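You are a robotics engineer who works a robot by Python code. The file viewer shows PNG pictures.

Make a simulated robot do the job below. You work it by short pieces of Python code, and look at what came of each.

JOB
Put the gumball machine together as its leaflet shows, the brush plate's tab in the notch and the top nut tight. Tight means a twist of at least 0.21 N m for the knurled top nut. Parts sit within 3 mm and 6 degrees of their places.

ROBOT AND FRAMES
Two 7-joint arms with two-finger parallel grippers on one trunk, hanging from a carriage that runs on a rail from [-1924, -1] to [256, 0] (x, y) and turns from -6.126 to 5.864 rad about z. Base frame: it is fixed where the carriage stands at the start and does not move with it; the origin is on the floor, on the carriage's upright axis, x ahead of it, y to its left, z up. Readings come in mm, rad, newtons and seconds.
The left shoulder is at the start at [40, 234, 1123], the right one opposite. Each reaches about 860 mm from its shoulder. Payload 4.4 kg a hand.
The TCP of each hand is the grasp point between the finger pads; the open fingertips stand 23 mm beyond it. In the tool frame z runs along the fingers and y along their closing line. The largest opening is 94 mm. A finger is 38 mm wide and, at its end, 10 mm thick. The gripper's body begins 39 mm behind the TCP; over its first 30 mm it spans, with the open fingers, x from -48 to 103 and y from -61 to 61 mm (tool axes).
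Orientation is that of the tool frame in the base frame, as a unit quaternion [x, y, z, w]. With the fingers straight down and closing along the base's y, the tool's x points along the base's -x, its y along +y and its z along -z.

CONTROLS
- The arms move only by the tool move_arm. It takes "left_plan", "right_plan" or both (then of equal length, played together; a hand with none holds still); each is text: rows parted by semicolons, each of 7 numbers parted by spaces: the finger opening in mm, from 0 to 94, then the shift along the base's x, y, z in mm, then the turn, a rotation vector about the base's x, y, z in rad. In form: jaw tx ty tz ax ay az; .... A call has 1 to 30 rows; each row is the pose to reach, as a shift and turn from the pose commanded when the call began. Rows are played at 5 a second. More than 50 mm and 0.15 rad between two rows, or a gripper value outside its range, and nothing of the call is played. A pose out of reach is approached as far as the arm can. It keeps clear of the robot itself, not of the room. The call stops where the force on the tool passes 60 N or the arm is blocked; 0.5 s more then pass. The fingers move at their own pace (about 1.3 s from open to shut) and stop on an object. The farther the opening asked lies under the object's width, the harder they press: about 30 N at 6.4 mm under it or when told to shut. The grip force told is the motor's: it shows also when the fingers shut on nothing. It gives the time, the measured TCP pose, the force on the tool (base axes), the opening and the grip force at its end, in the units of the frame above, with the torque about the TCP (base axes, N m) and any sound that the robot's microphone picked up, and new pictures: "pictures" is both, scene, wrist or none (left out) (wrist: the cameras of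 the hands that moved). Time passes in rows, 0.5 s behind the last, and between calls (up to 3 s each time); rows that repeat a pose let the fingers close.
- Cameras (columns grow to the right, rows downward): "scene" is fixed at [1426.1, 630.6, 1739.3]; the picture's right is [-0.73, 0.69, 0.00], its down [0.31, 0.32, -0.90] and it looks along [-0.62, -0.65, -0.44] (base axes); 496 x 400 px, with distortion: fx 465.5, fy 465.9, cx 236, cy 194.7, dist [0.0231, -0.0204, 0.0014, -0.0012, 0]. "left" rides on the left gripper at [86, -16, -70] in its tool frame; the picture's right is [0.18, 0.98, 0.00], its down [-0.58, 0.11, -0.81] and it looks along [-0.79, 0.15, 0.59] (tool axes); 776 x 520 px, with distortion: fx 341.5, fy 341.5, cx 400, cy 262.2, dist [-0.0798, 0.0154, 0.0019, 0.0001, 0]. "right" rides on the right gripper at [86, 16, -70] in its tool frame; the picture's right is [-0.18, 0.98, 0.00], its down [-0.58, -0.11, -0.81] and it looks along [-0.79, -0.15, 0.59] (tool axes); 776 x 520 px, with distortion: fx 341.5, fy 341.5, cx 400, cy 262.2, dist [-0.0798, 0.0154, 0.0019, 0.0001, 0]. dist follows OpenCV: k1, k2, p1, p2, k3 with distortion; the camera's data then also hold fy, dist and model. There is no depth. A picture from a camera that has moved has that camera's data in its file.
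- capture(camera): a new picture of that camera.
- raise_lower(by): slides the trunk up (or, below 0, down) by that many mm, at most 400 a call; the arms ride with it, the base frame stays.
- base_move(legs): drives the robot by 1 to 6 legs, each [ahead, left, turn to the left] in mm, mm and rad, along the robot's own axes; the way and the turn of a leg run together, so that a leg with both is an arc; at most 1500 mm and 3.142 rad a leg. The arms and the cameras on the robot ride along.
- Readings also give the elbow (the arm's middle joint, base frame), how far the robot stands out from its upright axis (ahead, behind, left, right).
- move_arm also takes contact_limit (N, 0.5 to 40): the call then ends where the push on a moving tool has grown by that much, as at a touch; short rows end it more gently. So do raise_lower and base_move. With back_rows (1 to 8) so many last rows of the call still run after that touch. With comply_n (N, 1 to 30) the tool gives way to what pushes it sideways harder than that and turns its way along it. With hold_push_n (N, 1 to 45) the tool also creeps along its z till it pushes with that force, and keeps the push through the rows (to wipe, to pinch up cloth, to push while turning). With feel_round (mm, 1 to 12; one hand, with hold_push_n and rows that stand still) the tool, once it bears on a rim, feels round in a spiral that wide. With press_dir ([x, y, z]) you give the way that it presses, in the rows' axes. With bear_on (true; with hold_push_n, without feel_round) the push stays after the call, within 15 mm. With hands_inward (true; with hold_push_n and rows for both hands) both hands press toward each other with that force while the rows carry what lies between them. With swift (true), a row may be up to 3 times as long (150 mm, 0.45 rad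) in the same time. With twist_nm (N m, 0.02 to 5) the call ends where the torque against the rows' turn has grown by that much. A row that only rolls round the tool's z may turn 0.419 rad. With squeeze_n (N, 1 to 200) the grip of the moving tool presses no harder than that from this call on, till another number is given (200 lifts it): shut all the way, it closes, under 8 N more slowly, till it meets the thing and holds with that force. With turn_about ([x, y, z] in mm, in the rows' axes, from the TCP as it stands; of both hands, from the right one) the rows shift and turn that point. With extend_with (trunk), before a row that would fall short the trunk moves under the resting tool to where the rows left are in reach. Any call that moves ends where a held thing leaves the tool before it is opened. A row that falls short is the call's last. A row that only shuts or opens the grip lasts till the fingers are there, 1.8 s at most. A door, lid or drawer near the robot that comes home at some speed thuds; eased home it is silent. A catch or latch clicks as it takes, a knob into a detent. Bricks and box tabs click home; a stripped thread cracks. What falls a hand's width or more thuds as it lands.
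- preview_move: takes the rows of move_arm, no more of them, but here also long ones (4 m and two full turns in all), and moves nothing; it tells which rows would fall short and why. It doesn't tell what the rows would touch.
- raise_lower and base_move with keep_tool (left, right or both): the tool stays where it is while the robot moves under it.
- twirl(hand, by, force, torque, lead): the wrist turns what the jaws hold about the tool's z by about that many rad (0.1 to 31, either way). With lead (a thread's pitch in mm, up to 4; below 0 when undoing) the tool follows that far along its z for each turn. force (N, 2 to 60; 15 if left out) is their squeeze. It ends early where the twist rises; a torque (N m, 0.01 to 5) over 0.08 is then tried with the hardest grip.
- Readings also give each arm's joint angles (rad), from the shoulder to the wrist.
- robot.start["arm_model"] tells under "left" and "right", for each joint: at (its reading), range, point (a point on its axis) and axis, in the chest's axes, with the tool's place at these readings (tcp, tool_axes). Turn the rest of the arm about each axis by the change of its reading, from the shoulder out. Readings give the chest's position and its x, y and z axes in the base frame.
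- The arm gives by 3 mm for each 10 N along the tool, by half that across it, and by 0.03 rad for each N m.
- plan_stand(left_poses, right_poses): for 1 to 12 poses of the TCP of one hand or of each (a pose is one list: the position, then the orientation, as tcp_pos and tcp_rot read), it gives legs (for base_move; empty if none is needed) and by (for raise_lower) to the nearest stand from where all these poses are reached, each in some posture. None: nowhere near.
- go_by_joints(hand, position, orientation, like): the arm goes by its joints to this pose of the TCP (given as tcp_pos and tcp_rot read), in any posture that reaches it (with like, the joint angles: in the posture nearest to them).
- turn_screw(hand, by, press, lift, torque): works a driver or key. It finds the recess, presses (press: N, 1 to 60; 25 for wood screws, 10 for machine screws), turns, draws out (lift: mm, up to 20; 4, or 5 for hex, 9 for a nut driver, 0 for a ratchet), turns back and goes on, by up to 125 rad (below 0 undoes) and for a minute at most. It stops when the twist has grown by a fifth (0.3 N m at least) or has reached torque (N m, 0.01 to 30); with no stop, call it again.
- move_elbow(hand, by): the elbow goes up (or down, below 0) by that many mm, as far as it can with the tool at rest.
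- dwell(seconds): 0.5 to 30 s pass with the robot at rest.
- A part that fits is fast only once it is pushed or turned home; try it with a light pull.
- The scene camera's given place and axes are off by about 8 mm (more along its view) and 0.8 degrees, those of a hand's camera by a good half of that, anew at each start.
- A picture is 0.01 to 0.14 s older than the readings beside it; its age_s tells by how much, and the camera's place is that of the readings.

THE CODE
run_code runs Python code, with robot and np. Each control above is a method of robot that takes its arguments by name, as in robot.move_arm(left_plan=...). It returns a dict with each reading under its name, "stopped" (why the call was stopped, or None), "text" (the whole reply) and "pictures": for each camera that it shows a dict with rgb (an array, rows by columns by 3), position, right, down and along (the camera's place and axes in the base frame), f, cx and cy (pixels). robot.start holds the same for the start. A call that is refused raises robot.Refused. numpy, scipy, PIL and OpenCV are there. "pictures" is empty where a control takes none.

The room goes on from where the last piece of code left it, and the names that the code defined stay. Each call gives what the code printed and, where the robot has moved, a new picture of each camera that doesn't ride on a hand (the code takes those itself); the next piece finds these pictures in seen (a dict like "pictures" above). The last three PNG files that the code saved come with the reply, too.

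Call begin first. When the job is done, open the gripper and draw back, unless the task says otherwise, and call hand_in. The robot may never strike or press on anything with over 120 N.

Request:
begin()

```text
The code runs in /workdir/runs/start0.
time: 0.0
left_tcp_pos: [592.1, 123.2, 1166.5]
left_tcp_rot: [-0.001, 1.0, 0.001, 0.0]
left_wrist_force: [-0.3, -0.7, -0.3]
left_moment: [-0.01, 0.02, 0.01]
left_finger_gap: 94.0
left_finger_force: 0.1
left_joint angles: [1.843, 0.396, -1.421, 1.276, -1.396, 1.885, -2.215]
left_elbow: [383.9, 351.2, 1224.7]
right_tcp_pos: [484.7, -388.0, 1186.4]
right_tcp_rot: [0.0, 1.0, 0.0, 0.001]
right_wrist_force: [0.4, 1.0, 0.2]
right_moment: [0.0, -0.02, 0.02]
right_finger_gap: 94.0
right_finger_force: 0.1
right_joint angles: [1.936, 1.052, -1.426, 1.651, -1.335, 2.011, -2.477]
right_elbow: [237.3, -544.0, 1202.2]
trunk travel left (down, up): [-500.0, 270.0]
robot x, y, heading: [-3.5, 2.9, 0.004]
stands out: [647.0, 94.0, 427.0, 617.0]
chest position: [0.5, -0.5, 1123.2]
chest axes: [[1.0, 0.0, 0.0], [0.0, 1.0, 0.0], [0.0, 0.0, 1.0]]
at 0 s; pictures: scene
```

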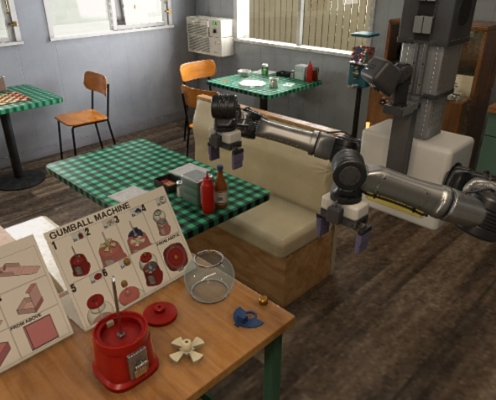

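```python
from PIL import Image
import cv2, json
def save(p, name, scale=1):
    im = Image.fromarray(p['rgb'])
    if scale!=1: im = im.resize((int(im.width*scale), int(im.height*scale)), Image.LANCZOS)
    im.save(name)
print(robot.start.keys())
print(robot.start['arm_model'])
for c in ['scene','left','right']:
    r = robot.capture(camera=c)
    p = r['pictures'][c]
    print({k:v for k,v in p.items() if k!='rgb'})
    save(p, c+'.png', 3 if c=='scene' else 1.5)
```

```text
dict_keys(['stopped', 'text', 'time', 'left_tcp_pos', 'left_tcp_rot', 'left_wrist_force', 'left_moment', 'left_finger_gap', 'left_finger_force', 'left_joint angles', 'left_elbow', 'right_tcp_pos', 'right_tcp_rot', 'right_wrist_force', 'right_moment', 'right_finger_gap', 'right_finger_force', 'right_joint angles', 'right_elbow', 'trunk travel left (down, up)', 'robot x, y, heading', 'stands out', 'chest position', 'chest axes', 'pictures', 'arm_model'])
{'left': {'at': [1.84237, 0.39706, -1.41983, 1.27566, -1.39644, 1.88426, -2.21482], 'range': [[-1.15192, 2.96706], [-0.40143, 2.56563], [-2.56563, 2.56563], [0.03491, 2.51327], [-2.86234, 2.86234], [-2.00713, 2.00713], [-3.00197, 3.00197]], 'point': [[40.0, 161.4, 0.0], [40.0, 234.4, 0.0], [139.8, 277.8, 27.8], [383.0, 350.6, 100.4], [466.1, 291.3, 137.7], [592.8, 123.2, 206.1], [592.8, 123.1, 151.1]], 'axis': [[0.0, -1.0, 0.0], [-0.2683, 0.0, 0.9633], [-0.8884, -0.3866, -0.2475], [0.3213, -0.1387, -0.9368], [-0.5721, 0.7599, -0.3087], [0.799, 0.6014, -0.0003], [0.0, 0.0005, 1.0]], 'slides': [False, False, False, False, False, False, False], 'tcp': [592.8, 123.1, 44.1], 'tool_axes': [[-1.0, -0.0013, 0.0], [-0.0013, 1.0, -0.0005], [0.0, -0.0005, -1.0]]}, 'right': {'at': [1.93557, 1.05208, -1.42646, 1.65091, -1.33448, 2.00992, -2.47645], 'range': [[-1.15192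, 2.96706], [-0.40143, 2.56563], [-2.56563, 2.56563], [0.03491, 2.51327], [-2.86234, 2.86234], [-2.00713, 2.00713], [-3.00197, 3.00197]], 'point': [[40.0, -161.4, 0.0], [40.0, -234.3, 0.0], [92.0, -331.9, 19.9], [236.9, -544.3, 80.0], [327.4, -511.9, 130.9], [485.1, -388.3, 225.1], [485.1, -388.3, 170.1]], 'axis': [[0.0, -1.0, 0.0], [0.3567, 0.0, -0.9342], [0.4631, -0.8685, 0.1768], [-0.4696, -0.0713, 0.88], [0.7122, 0.5585, 0.4253], [-0.6172, 0.7868, 0.0003], [-0.0001, 0.0004, -1.0]], 'slides': [False, False, False, False, False, False, False], 'tcp': [485.0, -388.3, 63.1], 'tool_axes': [[-1.0, -0.0001, 0.0001], [-0.0001, 1.0, 0.0004], [-0.0001, 0.0004, -1.0]]}}
{'position': array([1426.1,  630.6, 1739.3]), 'right': array([-0.7252,  0.6885,  0.    ]), 'down': array([ 0.3052,  0.3215, -0.8964]), 'along': array([-0.6172, -0.6501, -0.4433]), 'f': 465.5, 'cx': 236.0, 'cy': 194.7, 'fy': 465.9, 'dist': array([ 0.0231, -0.0204,  0.0014, -0.0012,  0.    ]), 'model': 'radial', 'age_s': 0.107}
{'position': array([ 505.7,  107.7, 1236.7]), 'right': array([-0.1848,  0.9828, -0.0016]), 'down': array([0.5815, 0.1106, 0.8061]), 'along': array([ 0.7923,  0.1481, -0.5919]), 'f': 341.5, 'cx': 400.0, 'cy': 262.2, 'fy': 341.5, 'dist': array([-0.0798,  0.0154,  0.0019,  0.0001,  0.    ]), 'model': 'radial', 'age_s': 0.037}
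{'position': array([ 396.8, -373.6, 1255.7]), 'right': array([1.839e-01, 9.829e-01, 4.000e-04]), 'down': array([ 0.5815, -0.1091,  0.8062]), 'along': array([ 0.7925, -0.1481, -0.5916]), 'f': 341.5, 'cx': 400.0, 'cy': 262.2, 'fy': 341.5, 'dist': array([-0.0798,  0.0154,  0.0019,  0.0001,  0.    ]), 'model': 'radial', 'age_s': 0.023}
at 0 s; pictures: scene.png, left.png, right.png
```

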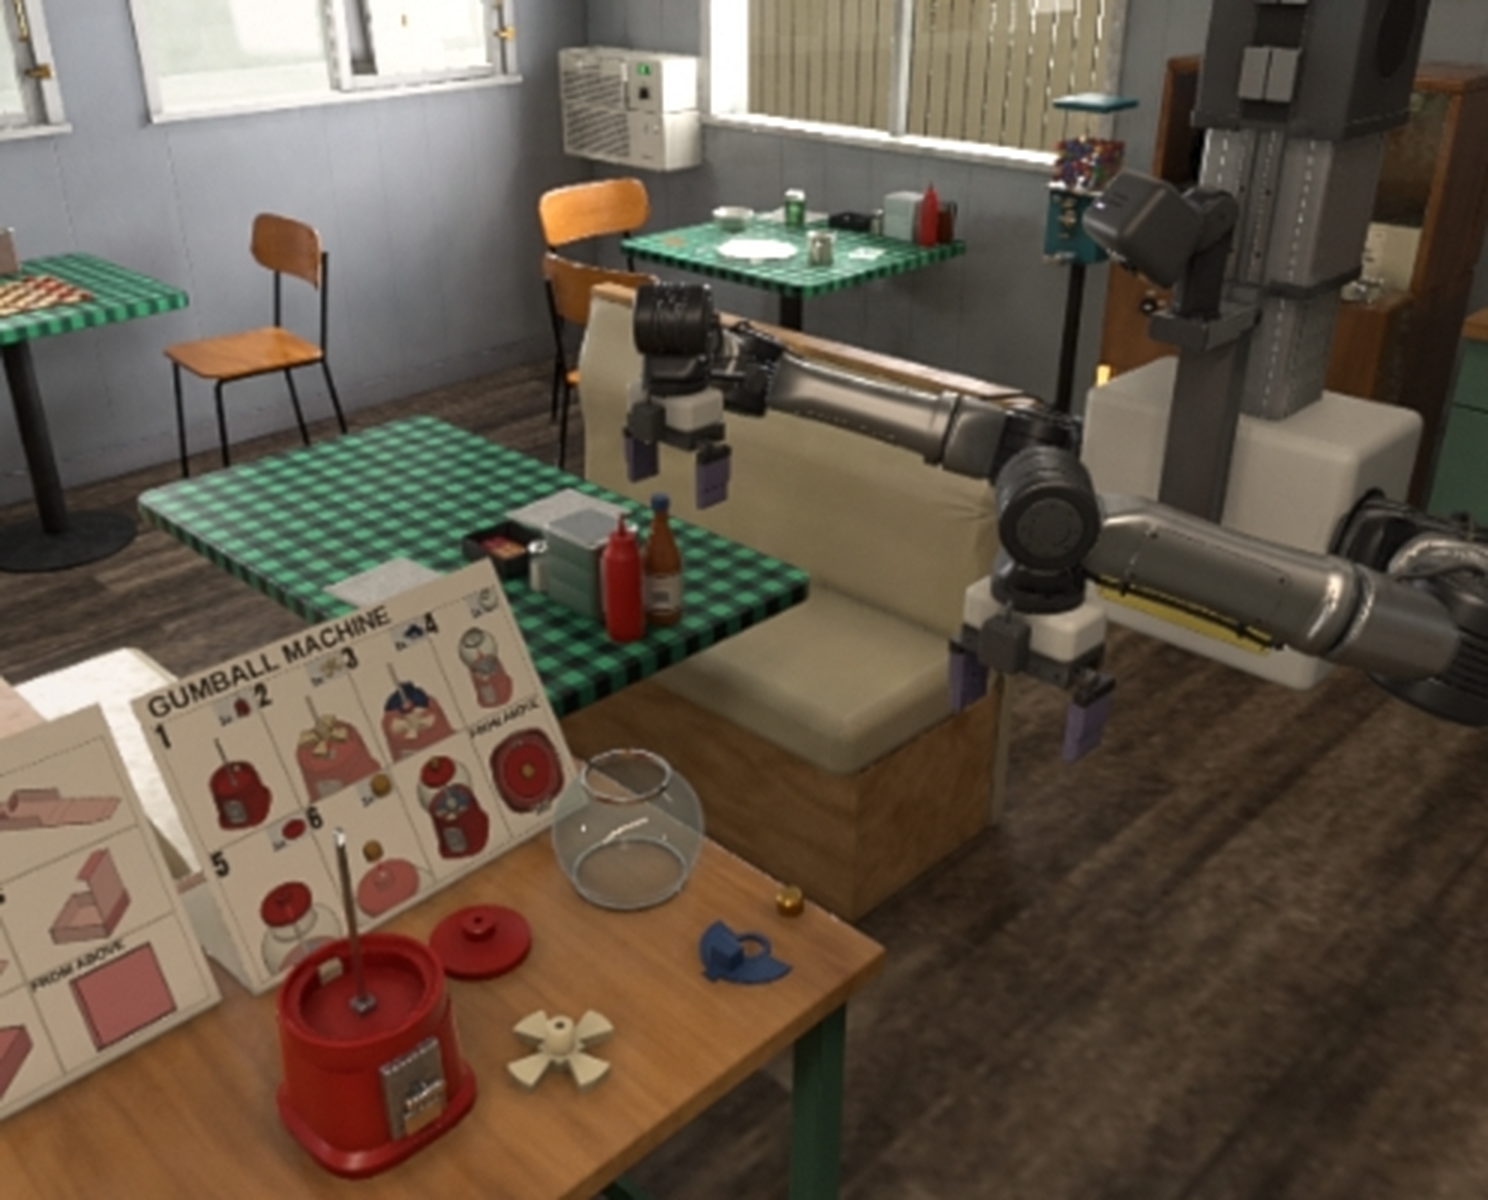

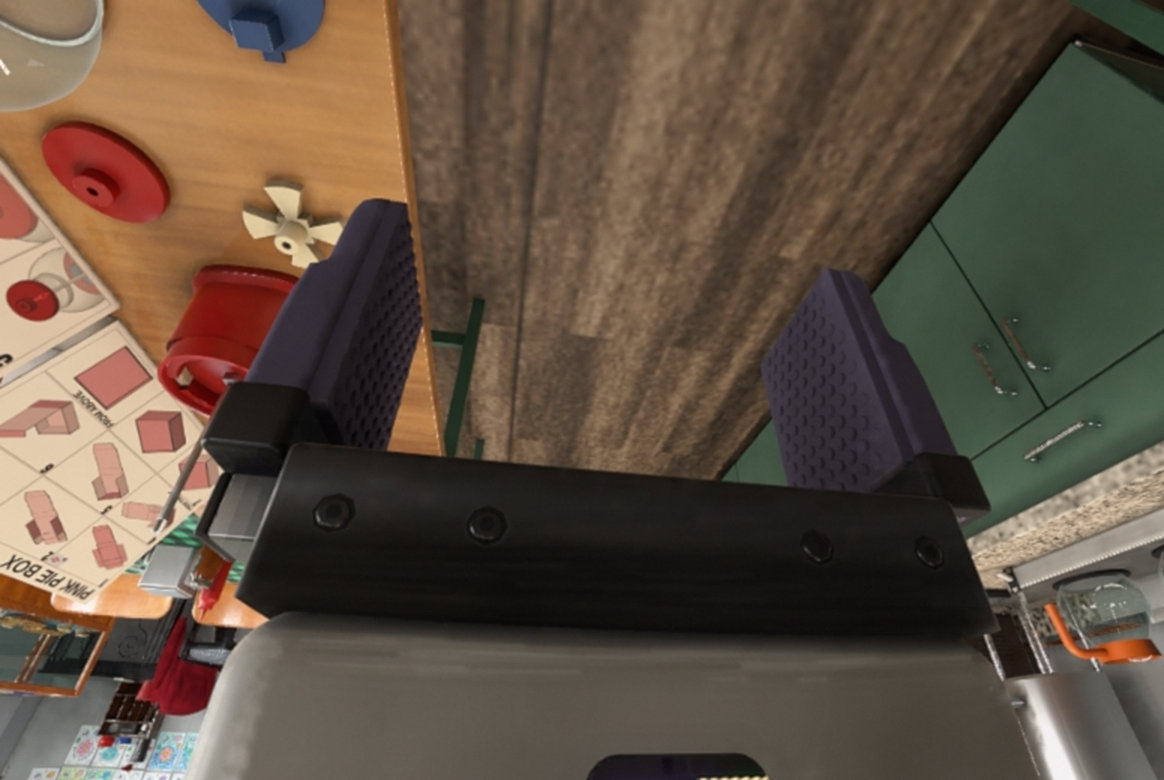

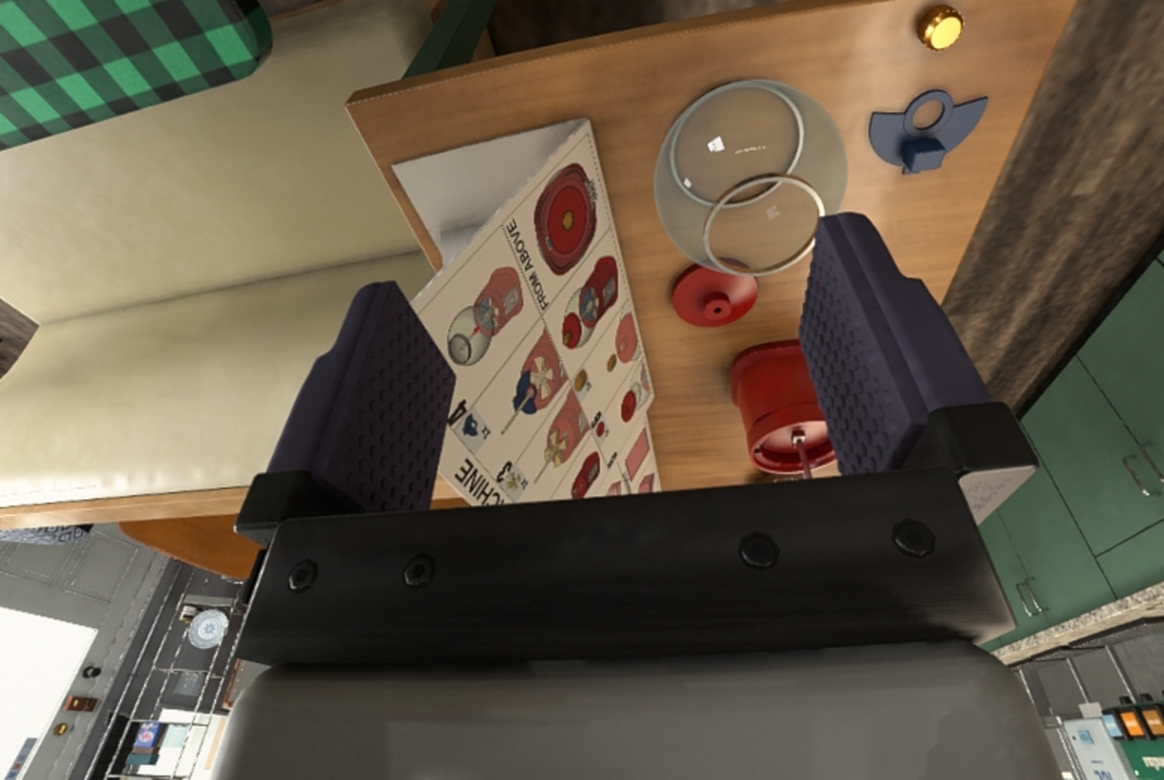

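```python
from scipy.spatial.transform import Rotation as Rot
from scipy.optimize import least_squares
np.set_printoptions(precision=2, suppress=True, linewidth=150)
def Kd(p):
    return np.array([[p['f'],0,p['cx']],[0,p.get('fy',p['f']),p['cy']],[0,0,1.]]), np.array(p['dist'],float)
def Rc(p):
    R=np.array([p['right'],p['down'],p['along']],float).T
    u,s,vt=np.linalg.svd(R); return u@vt
def ray(p,uv):
    K,d=Kd(p)
    n=cv2.undistortPointsIter(np.array([[uv]],float),K,d,None,None,(cv2.TERM_CRITERIA_COUNT|cv2.TERM_CRITERIA_EPS,50,1e-9))[0,0]
    v=Rc(p)@np.array([n[0],n[1],1]); return np.array(p['position'],float), v/np.linalg.norm(v)
def proj(p,X):
    K,d=Kd(p); X=np.atleast_2d(np.array(X,float))
    Xc=(X-p['position'])@Rc(p)
    return cv2.projectPoints(Xc,np.zeros(3),np.zeros(3),K,d)[0][:,0]
def onz(p,uv,z):
    o,v=ray(p,uv); return o+v*(z-o[2])/v[2]
def tri(obs):
    A=np.zeros((3,3));b=np.zeros(3);rs=[]
    for p,uv in obs:
        o,v=ray(p,uv);M=np.eye(3)-np.outer(v,v);A+=M;b+=M@o;rs.append((o,M))
    X=np.linalg.solve(A,b)
    return X,[round(float(np.linalg.norm(M@(X-o))),1) for o,M in rs]
P={}
for c in ['scene','left','right']:
    P[c+'0']=robot.capture(camera=c)['pictures'][c]
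s,l,r=P['scene0'],P['left0'],P['right0']
def S(u,v,k): return ((u+.5)/k-.5,(v+.5)/k-.5)
print('nut',tri([(s,S(790,898,3)),(r,S(940,28,1.5))]))
print('wheel',tri([(s,S(562,1025,3)),(l,S(287,245,1.5))]))
print('lid',tri([(s,S(479,918,3)),(l,S(92,190,1.5)),(r,S(717,310,1.5))]))
print('rodbase',tri([(s,S(362,1000,3)),(r,S(798,438,1.5))]))
print('rodtop',tri([(s,S(340,832,3)),(l,S(160,525,1.5))]))
print('globe top',tri([(s,S(626,775,3)),(r,S(765,223,1.5))]))
print('globe bot',tri([(s,S(630,872,3)),(r,S(735,143,1.5))]))
print('plate ring',tri([(s,S(752,943,3)),(r,S(928,113,1.5))]))
print('leaflet corner',tri([(s,S(600,810,3)),(r,S(586,120,1.5))]))
```

```text
nut (array([ 572.56, -142.65,  812.6 ]), [3.1, 3.1])
wheel (array([ 866.97, -145.67,  828.82]), [3.7, 3.7])
lid (array([ 833.77, -318.72,  825.76]), [5.1, 5.2, 2.1])
rodbase (array([1015.83, -222.  ,  904.81]), [1.8, 1.8])
rodtop (array([1014.81, -222.94, 1071.08]), [4.9, 4.9])
globe top (array([ 654.2 , -297.18,  923.25]), [6.9, 6.9])
globe bot (array([ 652.92, -298.62,  798.9 ]), [5.6, 5.6])
plate ring (array([ 644.23, -127.87,  804.99]), [2.0, 2.0])
leaflet corner (array([ 603.55, -422.81,  794.08]), [3.5, 3.5])
at 0 s; pictures: none, as the robot has not moved
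```

```python
ST={'last':robot.start}
def upd(r):
    if 'left_tcp_pos' in r: ST['last']=r
    return r
def pose(h):
    r=ST['last']; return np.array(r[h+'_tcp_pos'],float), Rot.from_quat(r[h+'_tcp_rot'])
def gap(h): return ST['last'][h+'_finger_gap']
JAW={'left':94,'right':94}
def brief(r,h=None):
    hs=[h] if h else ['left','right']
    for h in hs:
        R=Rot.from_quat(r[h+'_tcp_rot']).as_matrix()
        print(h,'pos',r[h+'_tcp_pos'],'z',R[:,2].round(3).tolist(),'yaw',round(np.degrees(np.arctan2(-R[1,0],-R[0,0])),1),'F',r[h+'_wrist_force'],'M',r[h+'_moment'],'gap',r[h+'_finger_gap'],'gf',r[h+'_finger_force'])
    if r.get('stopped'): print('STOPPED:',r['stopped'])
    for ln in r['text'].split('\n'):
        if not any(ln.startswith(k) for k in ['time','left_','right_','trunk travel','robot x','stands out','chest']): print('  >',ln)
R0=Rot.from_quat([0,1,0,0])
def Rd(yaw,tilt=0,roll=0):
    # yaw: direction (deg) of the tool's -x (camera look) ; tilt>0: fingers lean towards that direction
    return Rot.from_euler('z',yaw,degrees=True)*Rot.from_euler('y',-tilt,degrees=True)*Rot.from_euler('x',roll,degrees=True)*R0
def rows_to(h,pos,R=None,jaw=None,step=45,astep=0.14,hold=0,nmin=1):
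    p0,r0=pose(h)
    d=np.array(pos,float)-p0 if pos is not None else np.zeros(3)
    rv=(R*r0.inv()).as_rotvec() if R is not None else np.zeros(3)
    n=int(max(nmin,np.ceil(np.linalg.norm(d)/step),np.ceil(np.linalg.norm(rv)/astep)))
    j=JAW[h] if jaw is None else jaw
    rows=[[j,*(d*i/n),*(rv*i/n)] for i in range(1,n+1)]
    rows+= [rows[-1]]*hold
    return rows
def txt(rows): return '; '.join(' '.join(f'{x:.4f}' for x in r) for r in rows)
def play(h,rows,quiet=False,**kw):
    r=upd(robot.move_arm(**{h+'_plan':txt(rows)},**kw))
    JAW[h]=rows[-1][0]
    if not quiet: brief(r,h)
    return r
def goto(h,pos,R=None,jaw=None,step=45,astep=0.14,hold=0,nmin=1,quiet=False,**kw):
    rows=rows_to(h,pos,R,jaw,step,astep,hold,nmin)
    assert len(rows)<=30, len(rows)
    return play(h,rows,quiet,**kw)
def prev(h,pos,R=None):
    rows=rows_to(h,pos,R)
    r=robot.preview_move(**{h+'_plan':txt(rows[:30])}); print(r['text']); return r
def cap(c,name=None,scale=1.5,flip=False):
    p=robot.capture(camera=c)['pictures'][c]
    if name:
        P[name]=p
        im=Image.fromarray(p['rgb'])
        if flip: im=im.rotate(180)
        im.resize((int(im.width*scale),int(im.height*scale)),Image.LANCZOS).save(name+'.png')
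    return p
r=upd(robot.base_move(legs=[[250,0,0]]))
print(r['text'])
```

```text
time: 2.1
left_tcp_pos: [843.5, 121.6, 1168.0]
left_tcp_rot: [0.0, 1.0, 0.001, 0.0]
left_wrist_force: [0.3, -0.2, 0.9]
left_moment: [0.03, -0.01, 0.01]
left_finger_gap: 94.0
left_finger_force: 0.1
left_joint angles: [1.843, 0.396, -1.419, 1.276, -1.396, 1.885, -2.215]
left_elbow: [632.4, 350.3, 1222.3]
right_tcp_pos: [733.8, -389.6, 1185.0]
right_tcp_rot: [0.001, 1.0, 0.0, 0.001]
right_wrist_force: [-0.1, 0.8, -0.1]
right_moment: [0.0, 0.0, -0.01]
right_finger_gap: 94.0
right_finger_force: 0.1
right_joint angles: [1.936, 1.052, -1.426, 1.651, -1.335, 2.011, -2.477]
right_elbow: [487.6, -547.1, 1202.7]
trunk travel left (down, up): [-500.0, 270.0]
robot x, y, heading: [245.8, 2.3, -0.002]
stands out: [647.0, 94.0, 427.0, 617.0]
chest position: [250.4, -1.1, 1121.5]
chest axes: [[1.0, -0.0017, 0.0003], [0.0017, 1.0, 0.0], [-0.0003, 0.0, 1.0]]
at 2 s; pictures: scene
```

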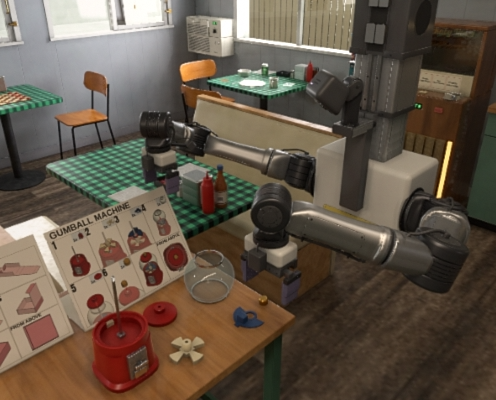

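```python
print(onz(s,S(258,993,3),797), onz(s,S(600,810,3),797))
prev('left',[790,-150,1160],Rd(-90,15))
```

```text
[1029.77 -411.62  797.  ] [ 605.16 -415.65  797.  ]
left hand would fall short: row 9, 10, 11, 12 (row 9: joint 7 at its end (1 is at the shoulder); short by 19.0 mm and 0.105 rad; another posture of the arm reaches the last pose; with extend_with the robot looks for a place from which the rows are in reach)
at 2 s; pictures: scene
```

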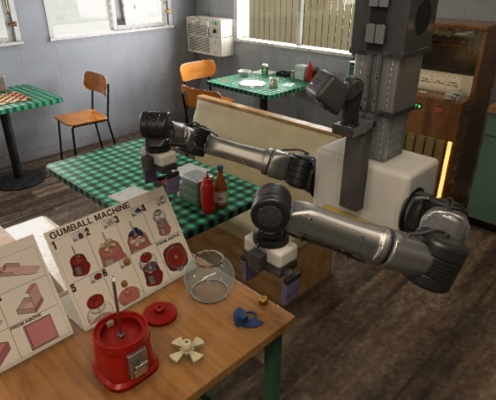

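```python
prev('right',[800,-170,1160],Rd(-90,15))
r=goto('right',[800,-170,1160],Rd(-90,15))
print(r['right_joint angles'])
p=cap('right','leaf1',2,True)
```

```text
every row is in reach
right pos [801.9, -168.8, 1160.0] z [0.003, -0.255, -0.967] yaw -90.1 F [1.0, 0.2, -0.3] M [-0.04, -0.01, 0.03] gap 94.0 gf 0.1
  > right joints allow a turn about the tool's z of: [3.84, -2.269]
[2.129, 0.466, -1.876, 1.494, -1.23, 1.787, -0.637]
at 5 s; pictures: scene, leaf1.png
```

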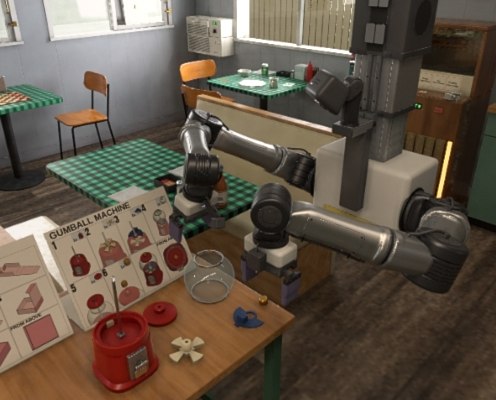

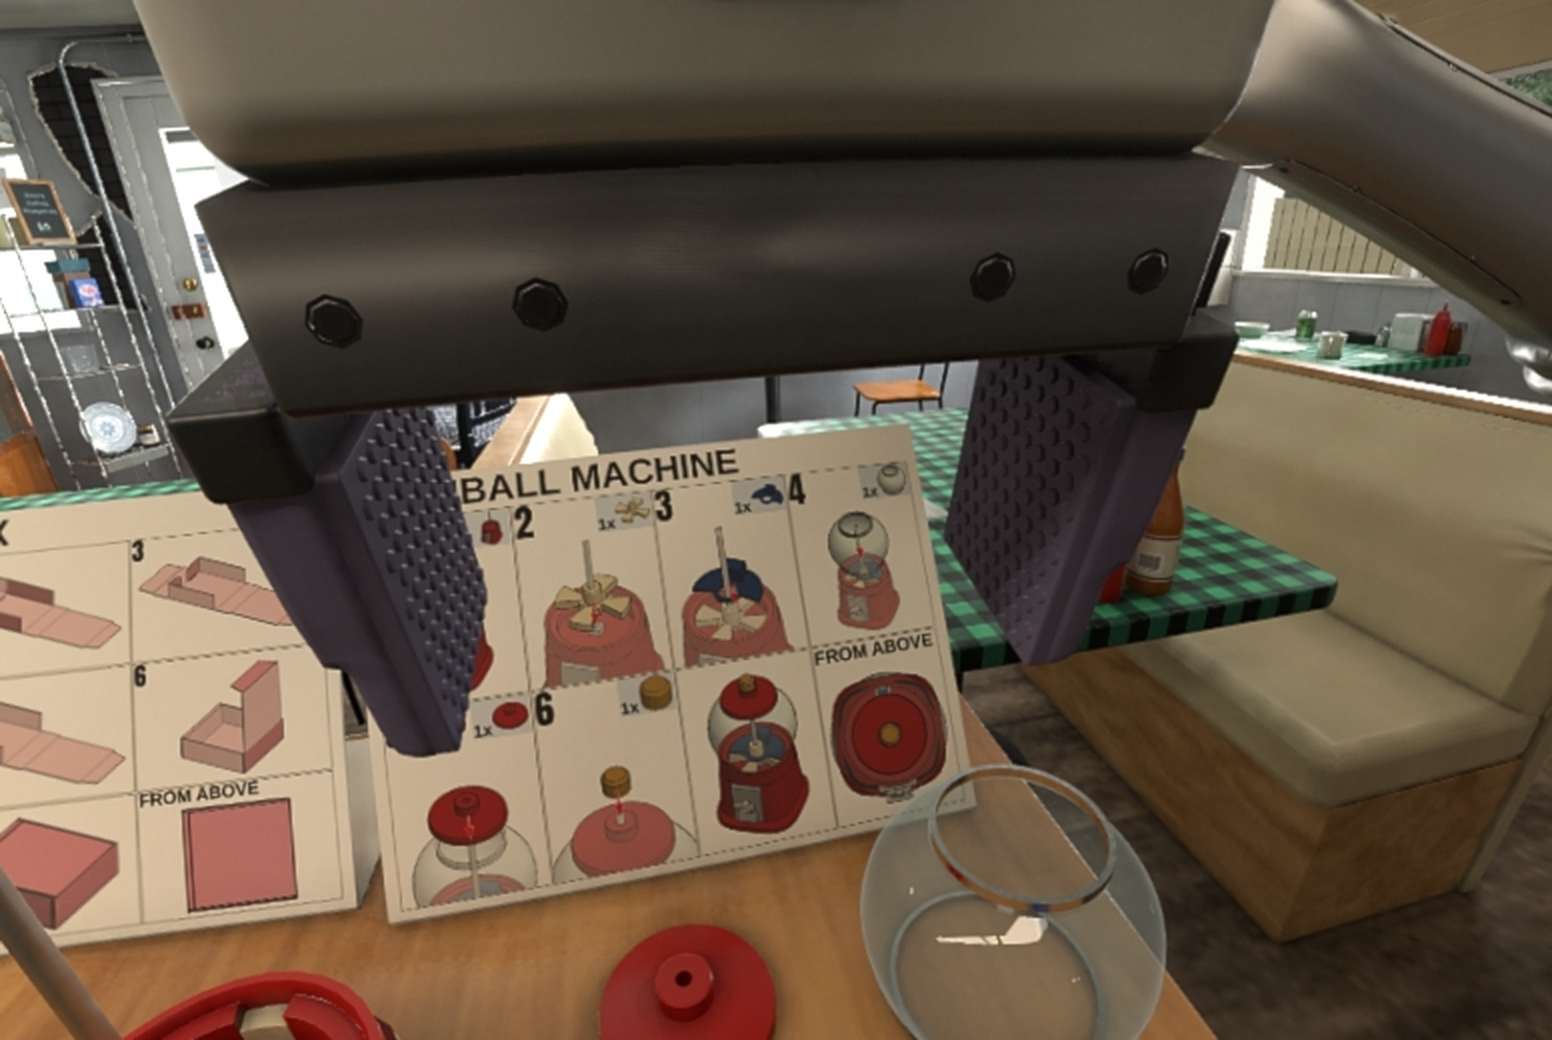

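```python
r=goto('right',[810,-385,1070],Rd(-90,28))
p=cap('right','leaf2',2,True)
```

```text
right pos [808.0, -385.4, 1071.1] z [-0.001, -0.468, -0.884] yaw -89.9 F [-0.8, 1.3, -0.1] M [-0.01, -0.01, 0.01] gap 94.0 gf 0.0
  > right joints allow a turn about the tool's z of: [3.84, -2.094]
at 7 s; pictures: scene, leaf2.png
```

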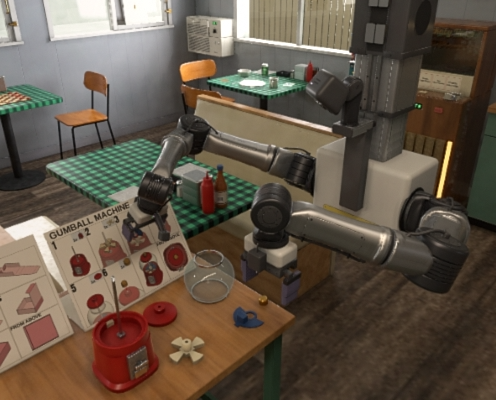

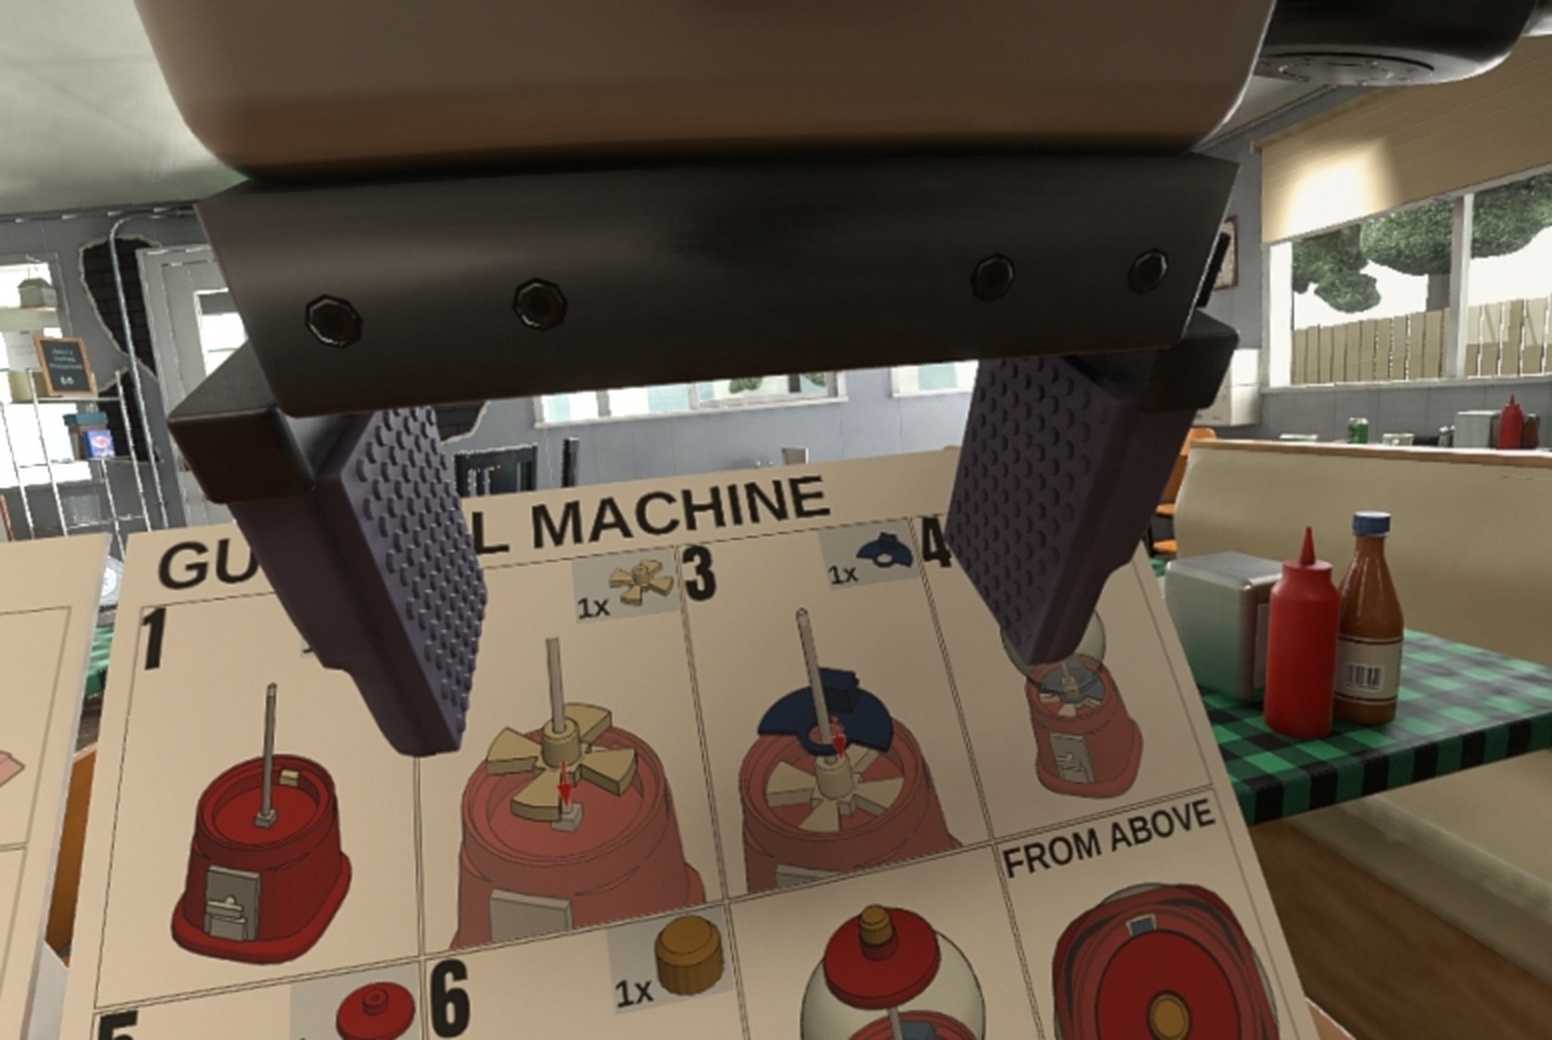

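```python
def crop(p,box,name,scale=5,flip=False):
    im=Image.fromarray(p['rgb'])
    if flip: im=im.rotate(180)
    im=im.crop(box); im.resize((int(im.width*scale),int(im.height*scale)),Image.BICUBIC).save(name+'.png')
crop(P['leaf2'],(210,250,520,480),'c1',5,True)
r=goto('right',[790,-375,1010],Rd(-90,12))
p=cap('right','leaf3',2,True)
```

```text
right pos [792.4, -373.9, 1009.9] z [-0.002, -0.212, -0.977] yaw -90.2 F [0.3, 0.0, 0.8] M [0.0, 0.0, -0.03] gap 94.0 gf 0.1
  > right joints allow a turn about the tool's z of: [3.84, -2.094]
at 8 s; pictures: scene, c1.png, leaf3.png
```

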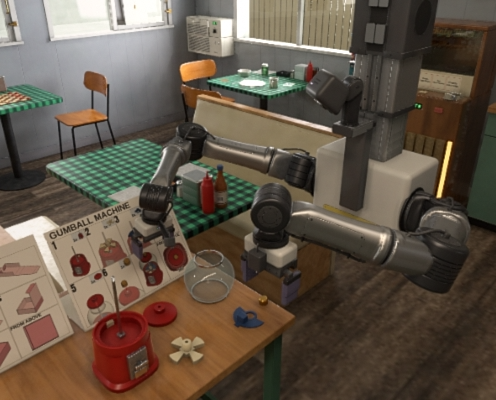

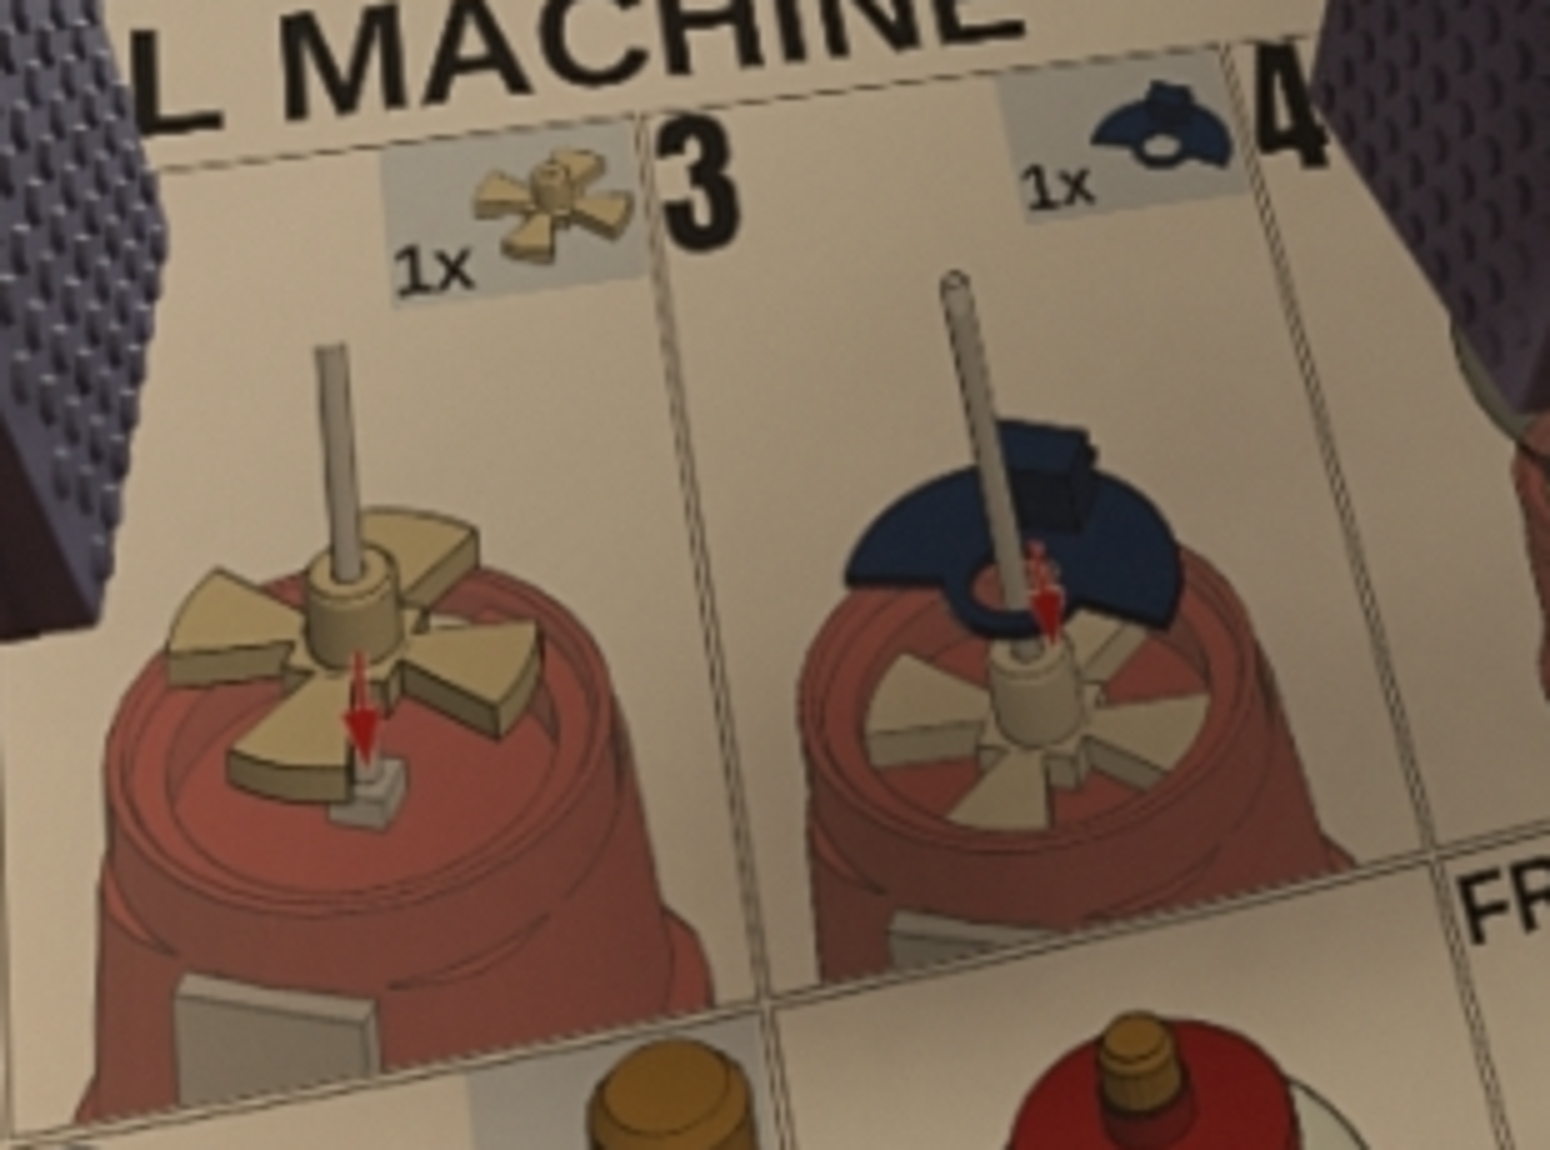

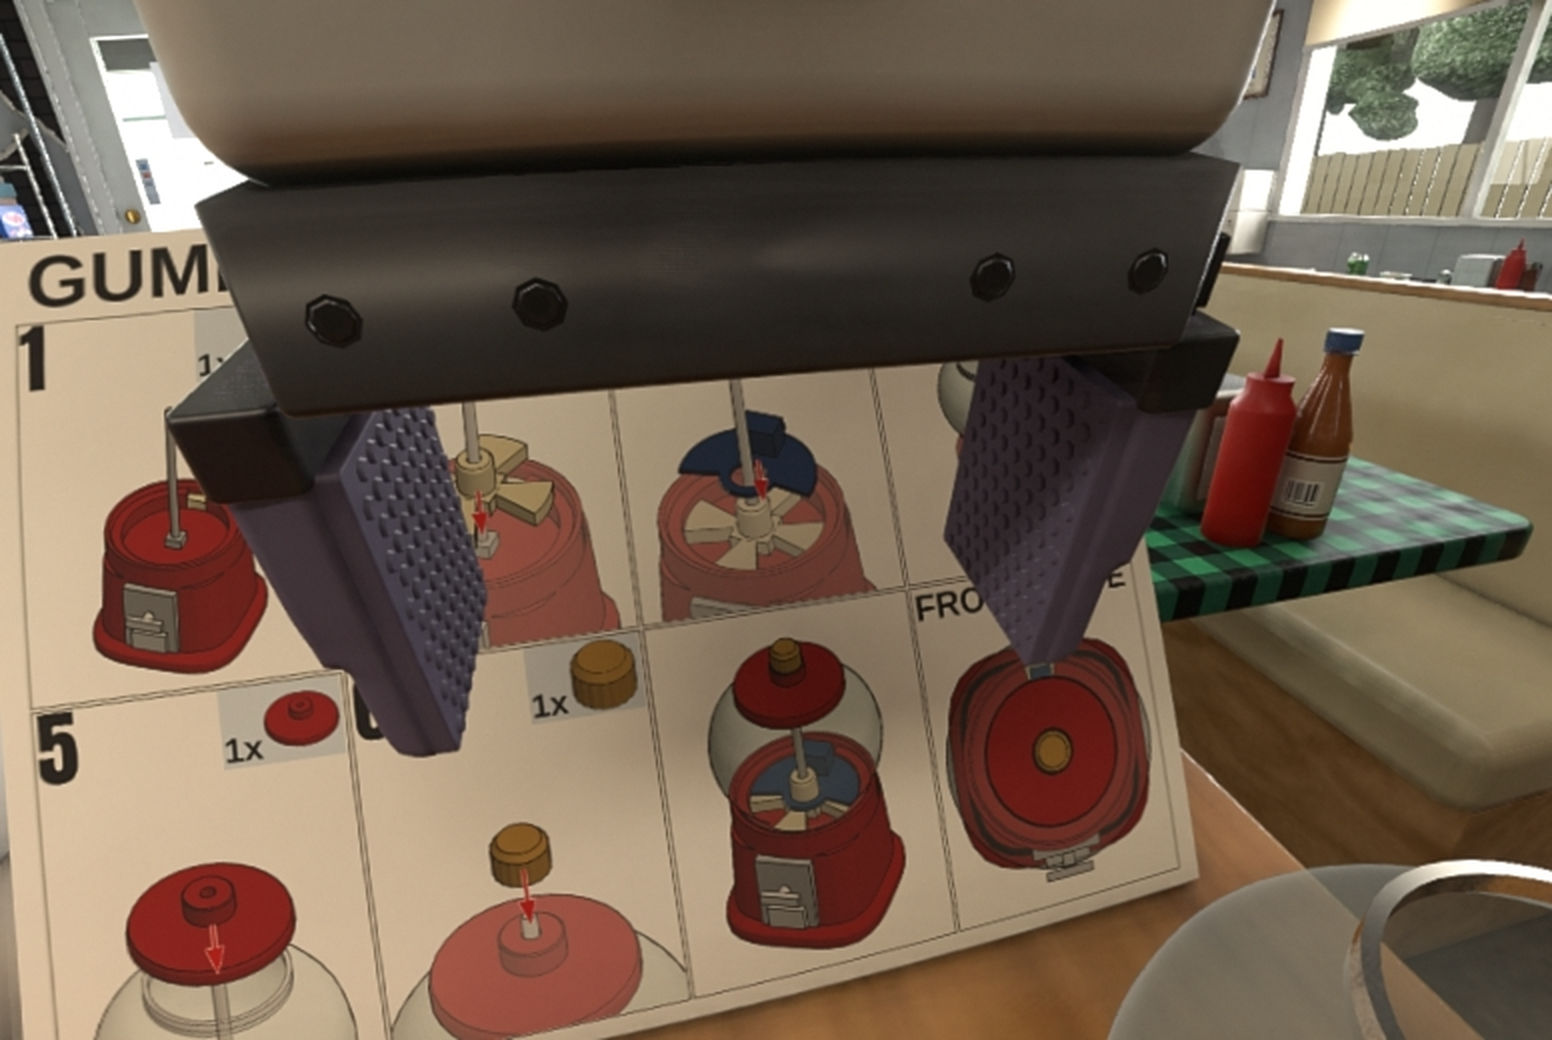

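```python
def cap(c,name=None,scale=1.5,flip=True,png=True):
    r=robot.capture(camera=c); p=r['pictures'][c]
    upd(r)
    if c!='scene':
        p['hand']=c; p['tp'],p['tR']=pose(c)
    if name:
        P[name]=p
        if png:
            im=Image.fromarray(p['rgb'])
            if flip and c!='scene': im=im.rotate(180)
            im.resize((int(im.width*scale),int(im.height*scale)),Image.LANCZOS).save(name+'.png')
    return p
p=cap('right','s0',png=False)
print(p['tR'].inv().apply(p['position']-p['tp']), p['tR'].inv().as_matrix()@Rc(p))
r=goto('right',[830,-230,1080],Rd(-90,0))
cap('right','s1',png=False)
r=goto('right',[840,-190,1000],Rd(-50,-15))
cap('right','s2',2)
r=goto('right',[900,-215,1060],Rd(0,-15))
cap('right','s3',2)
print(r['right_joint angles'])
```

```text
[ 84.5   13.15 -70.98] [[-0.19 -0.58 -0.79]
 [ 0.98 -0.11 -0.15]
 [ 0.   -0.81  0.59]]
right pos [827.6, -230.9, 1079.5] z [0.001, -0.004, -1.0] yaw -90.1 F [0.2, -0.1, -0.4] M [-0.01, -0.04, 0.01] gap 94.0 gf 0.0
  > right joints allow a turn about the tool's z of: [4.014, -2.269]
right pos [839.6, -192.0, 999.7] z [-0.168, 0.198, -0.966] yaw -49.9 F [-0.8, -0.5, -1.1] M [0.01, -0.01, 0.01] gap 94.0 gf 0.1
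  > right joints allow a turn about the tool's z of: [4.887, -1.396]
right pos [900.9, -212.7, 1060.8] z [-0.264, -0.001, -0.965] yaw 0.4 F [-0.1, 0.9, 0.5] M [0.03, -0.01, 0.01] gap 94.0 gf 0.0
  > right joints allow a turn about the tool's z of: [5.76, -0.349]
[1.78, 0.365, -1.74, 0.871, -1.234, 1.859, -2.632]
at 12 s; pictures: scene, s2.png, s3.png
```

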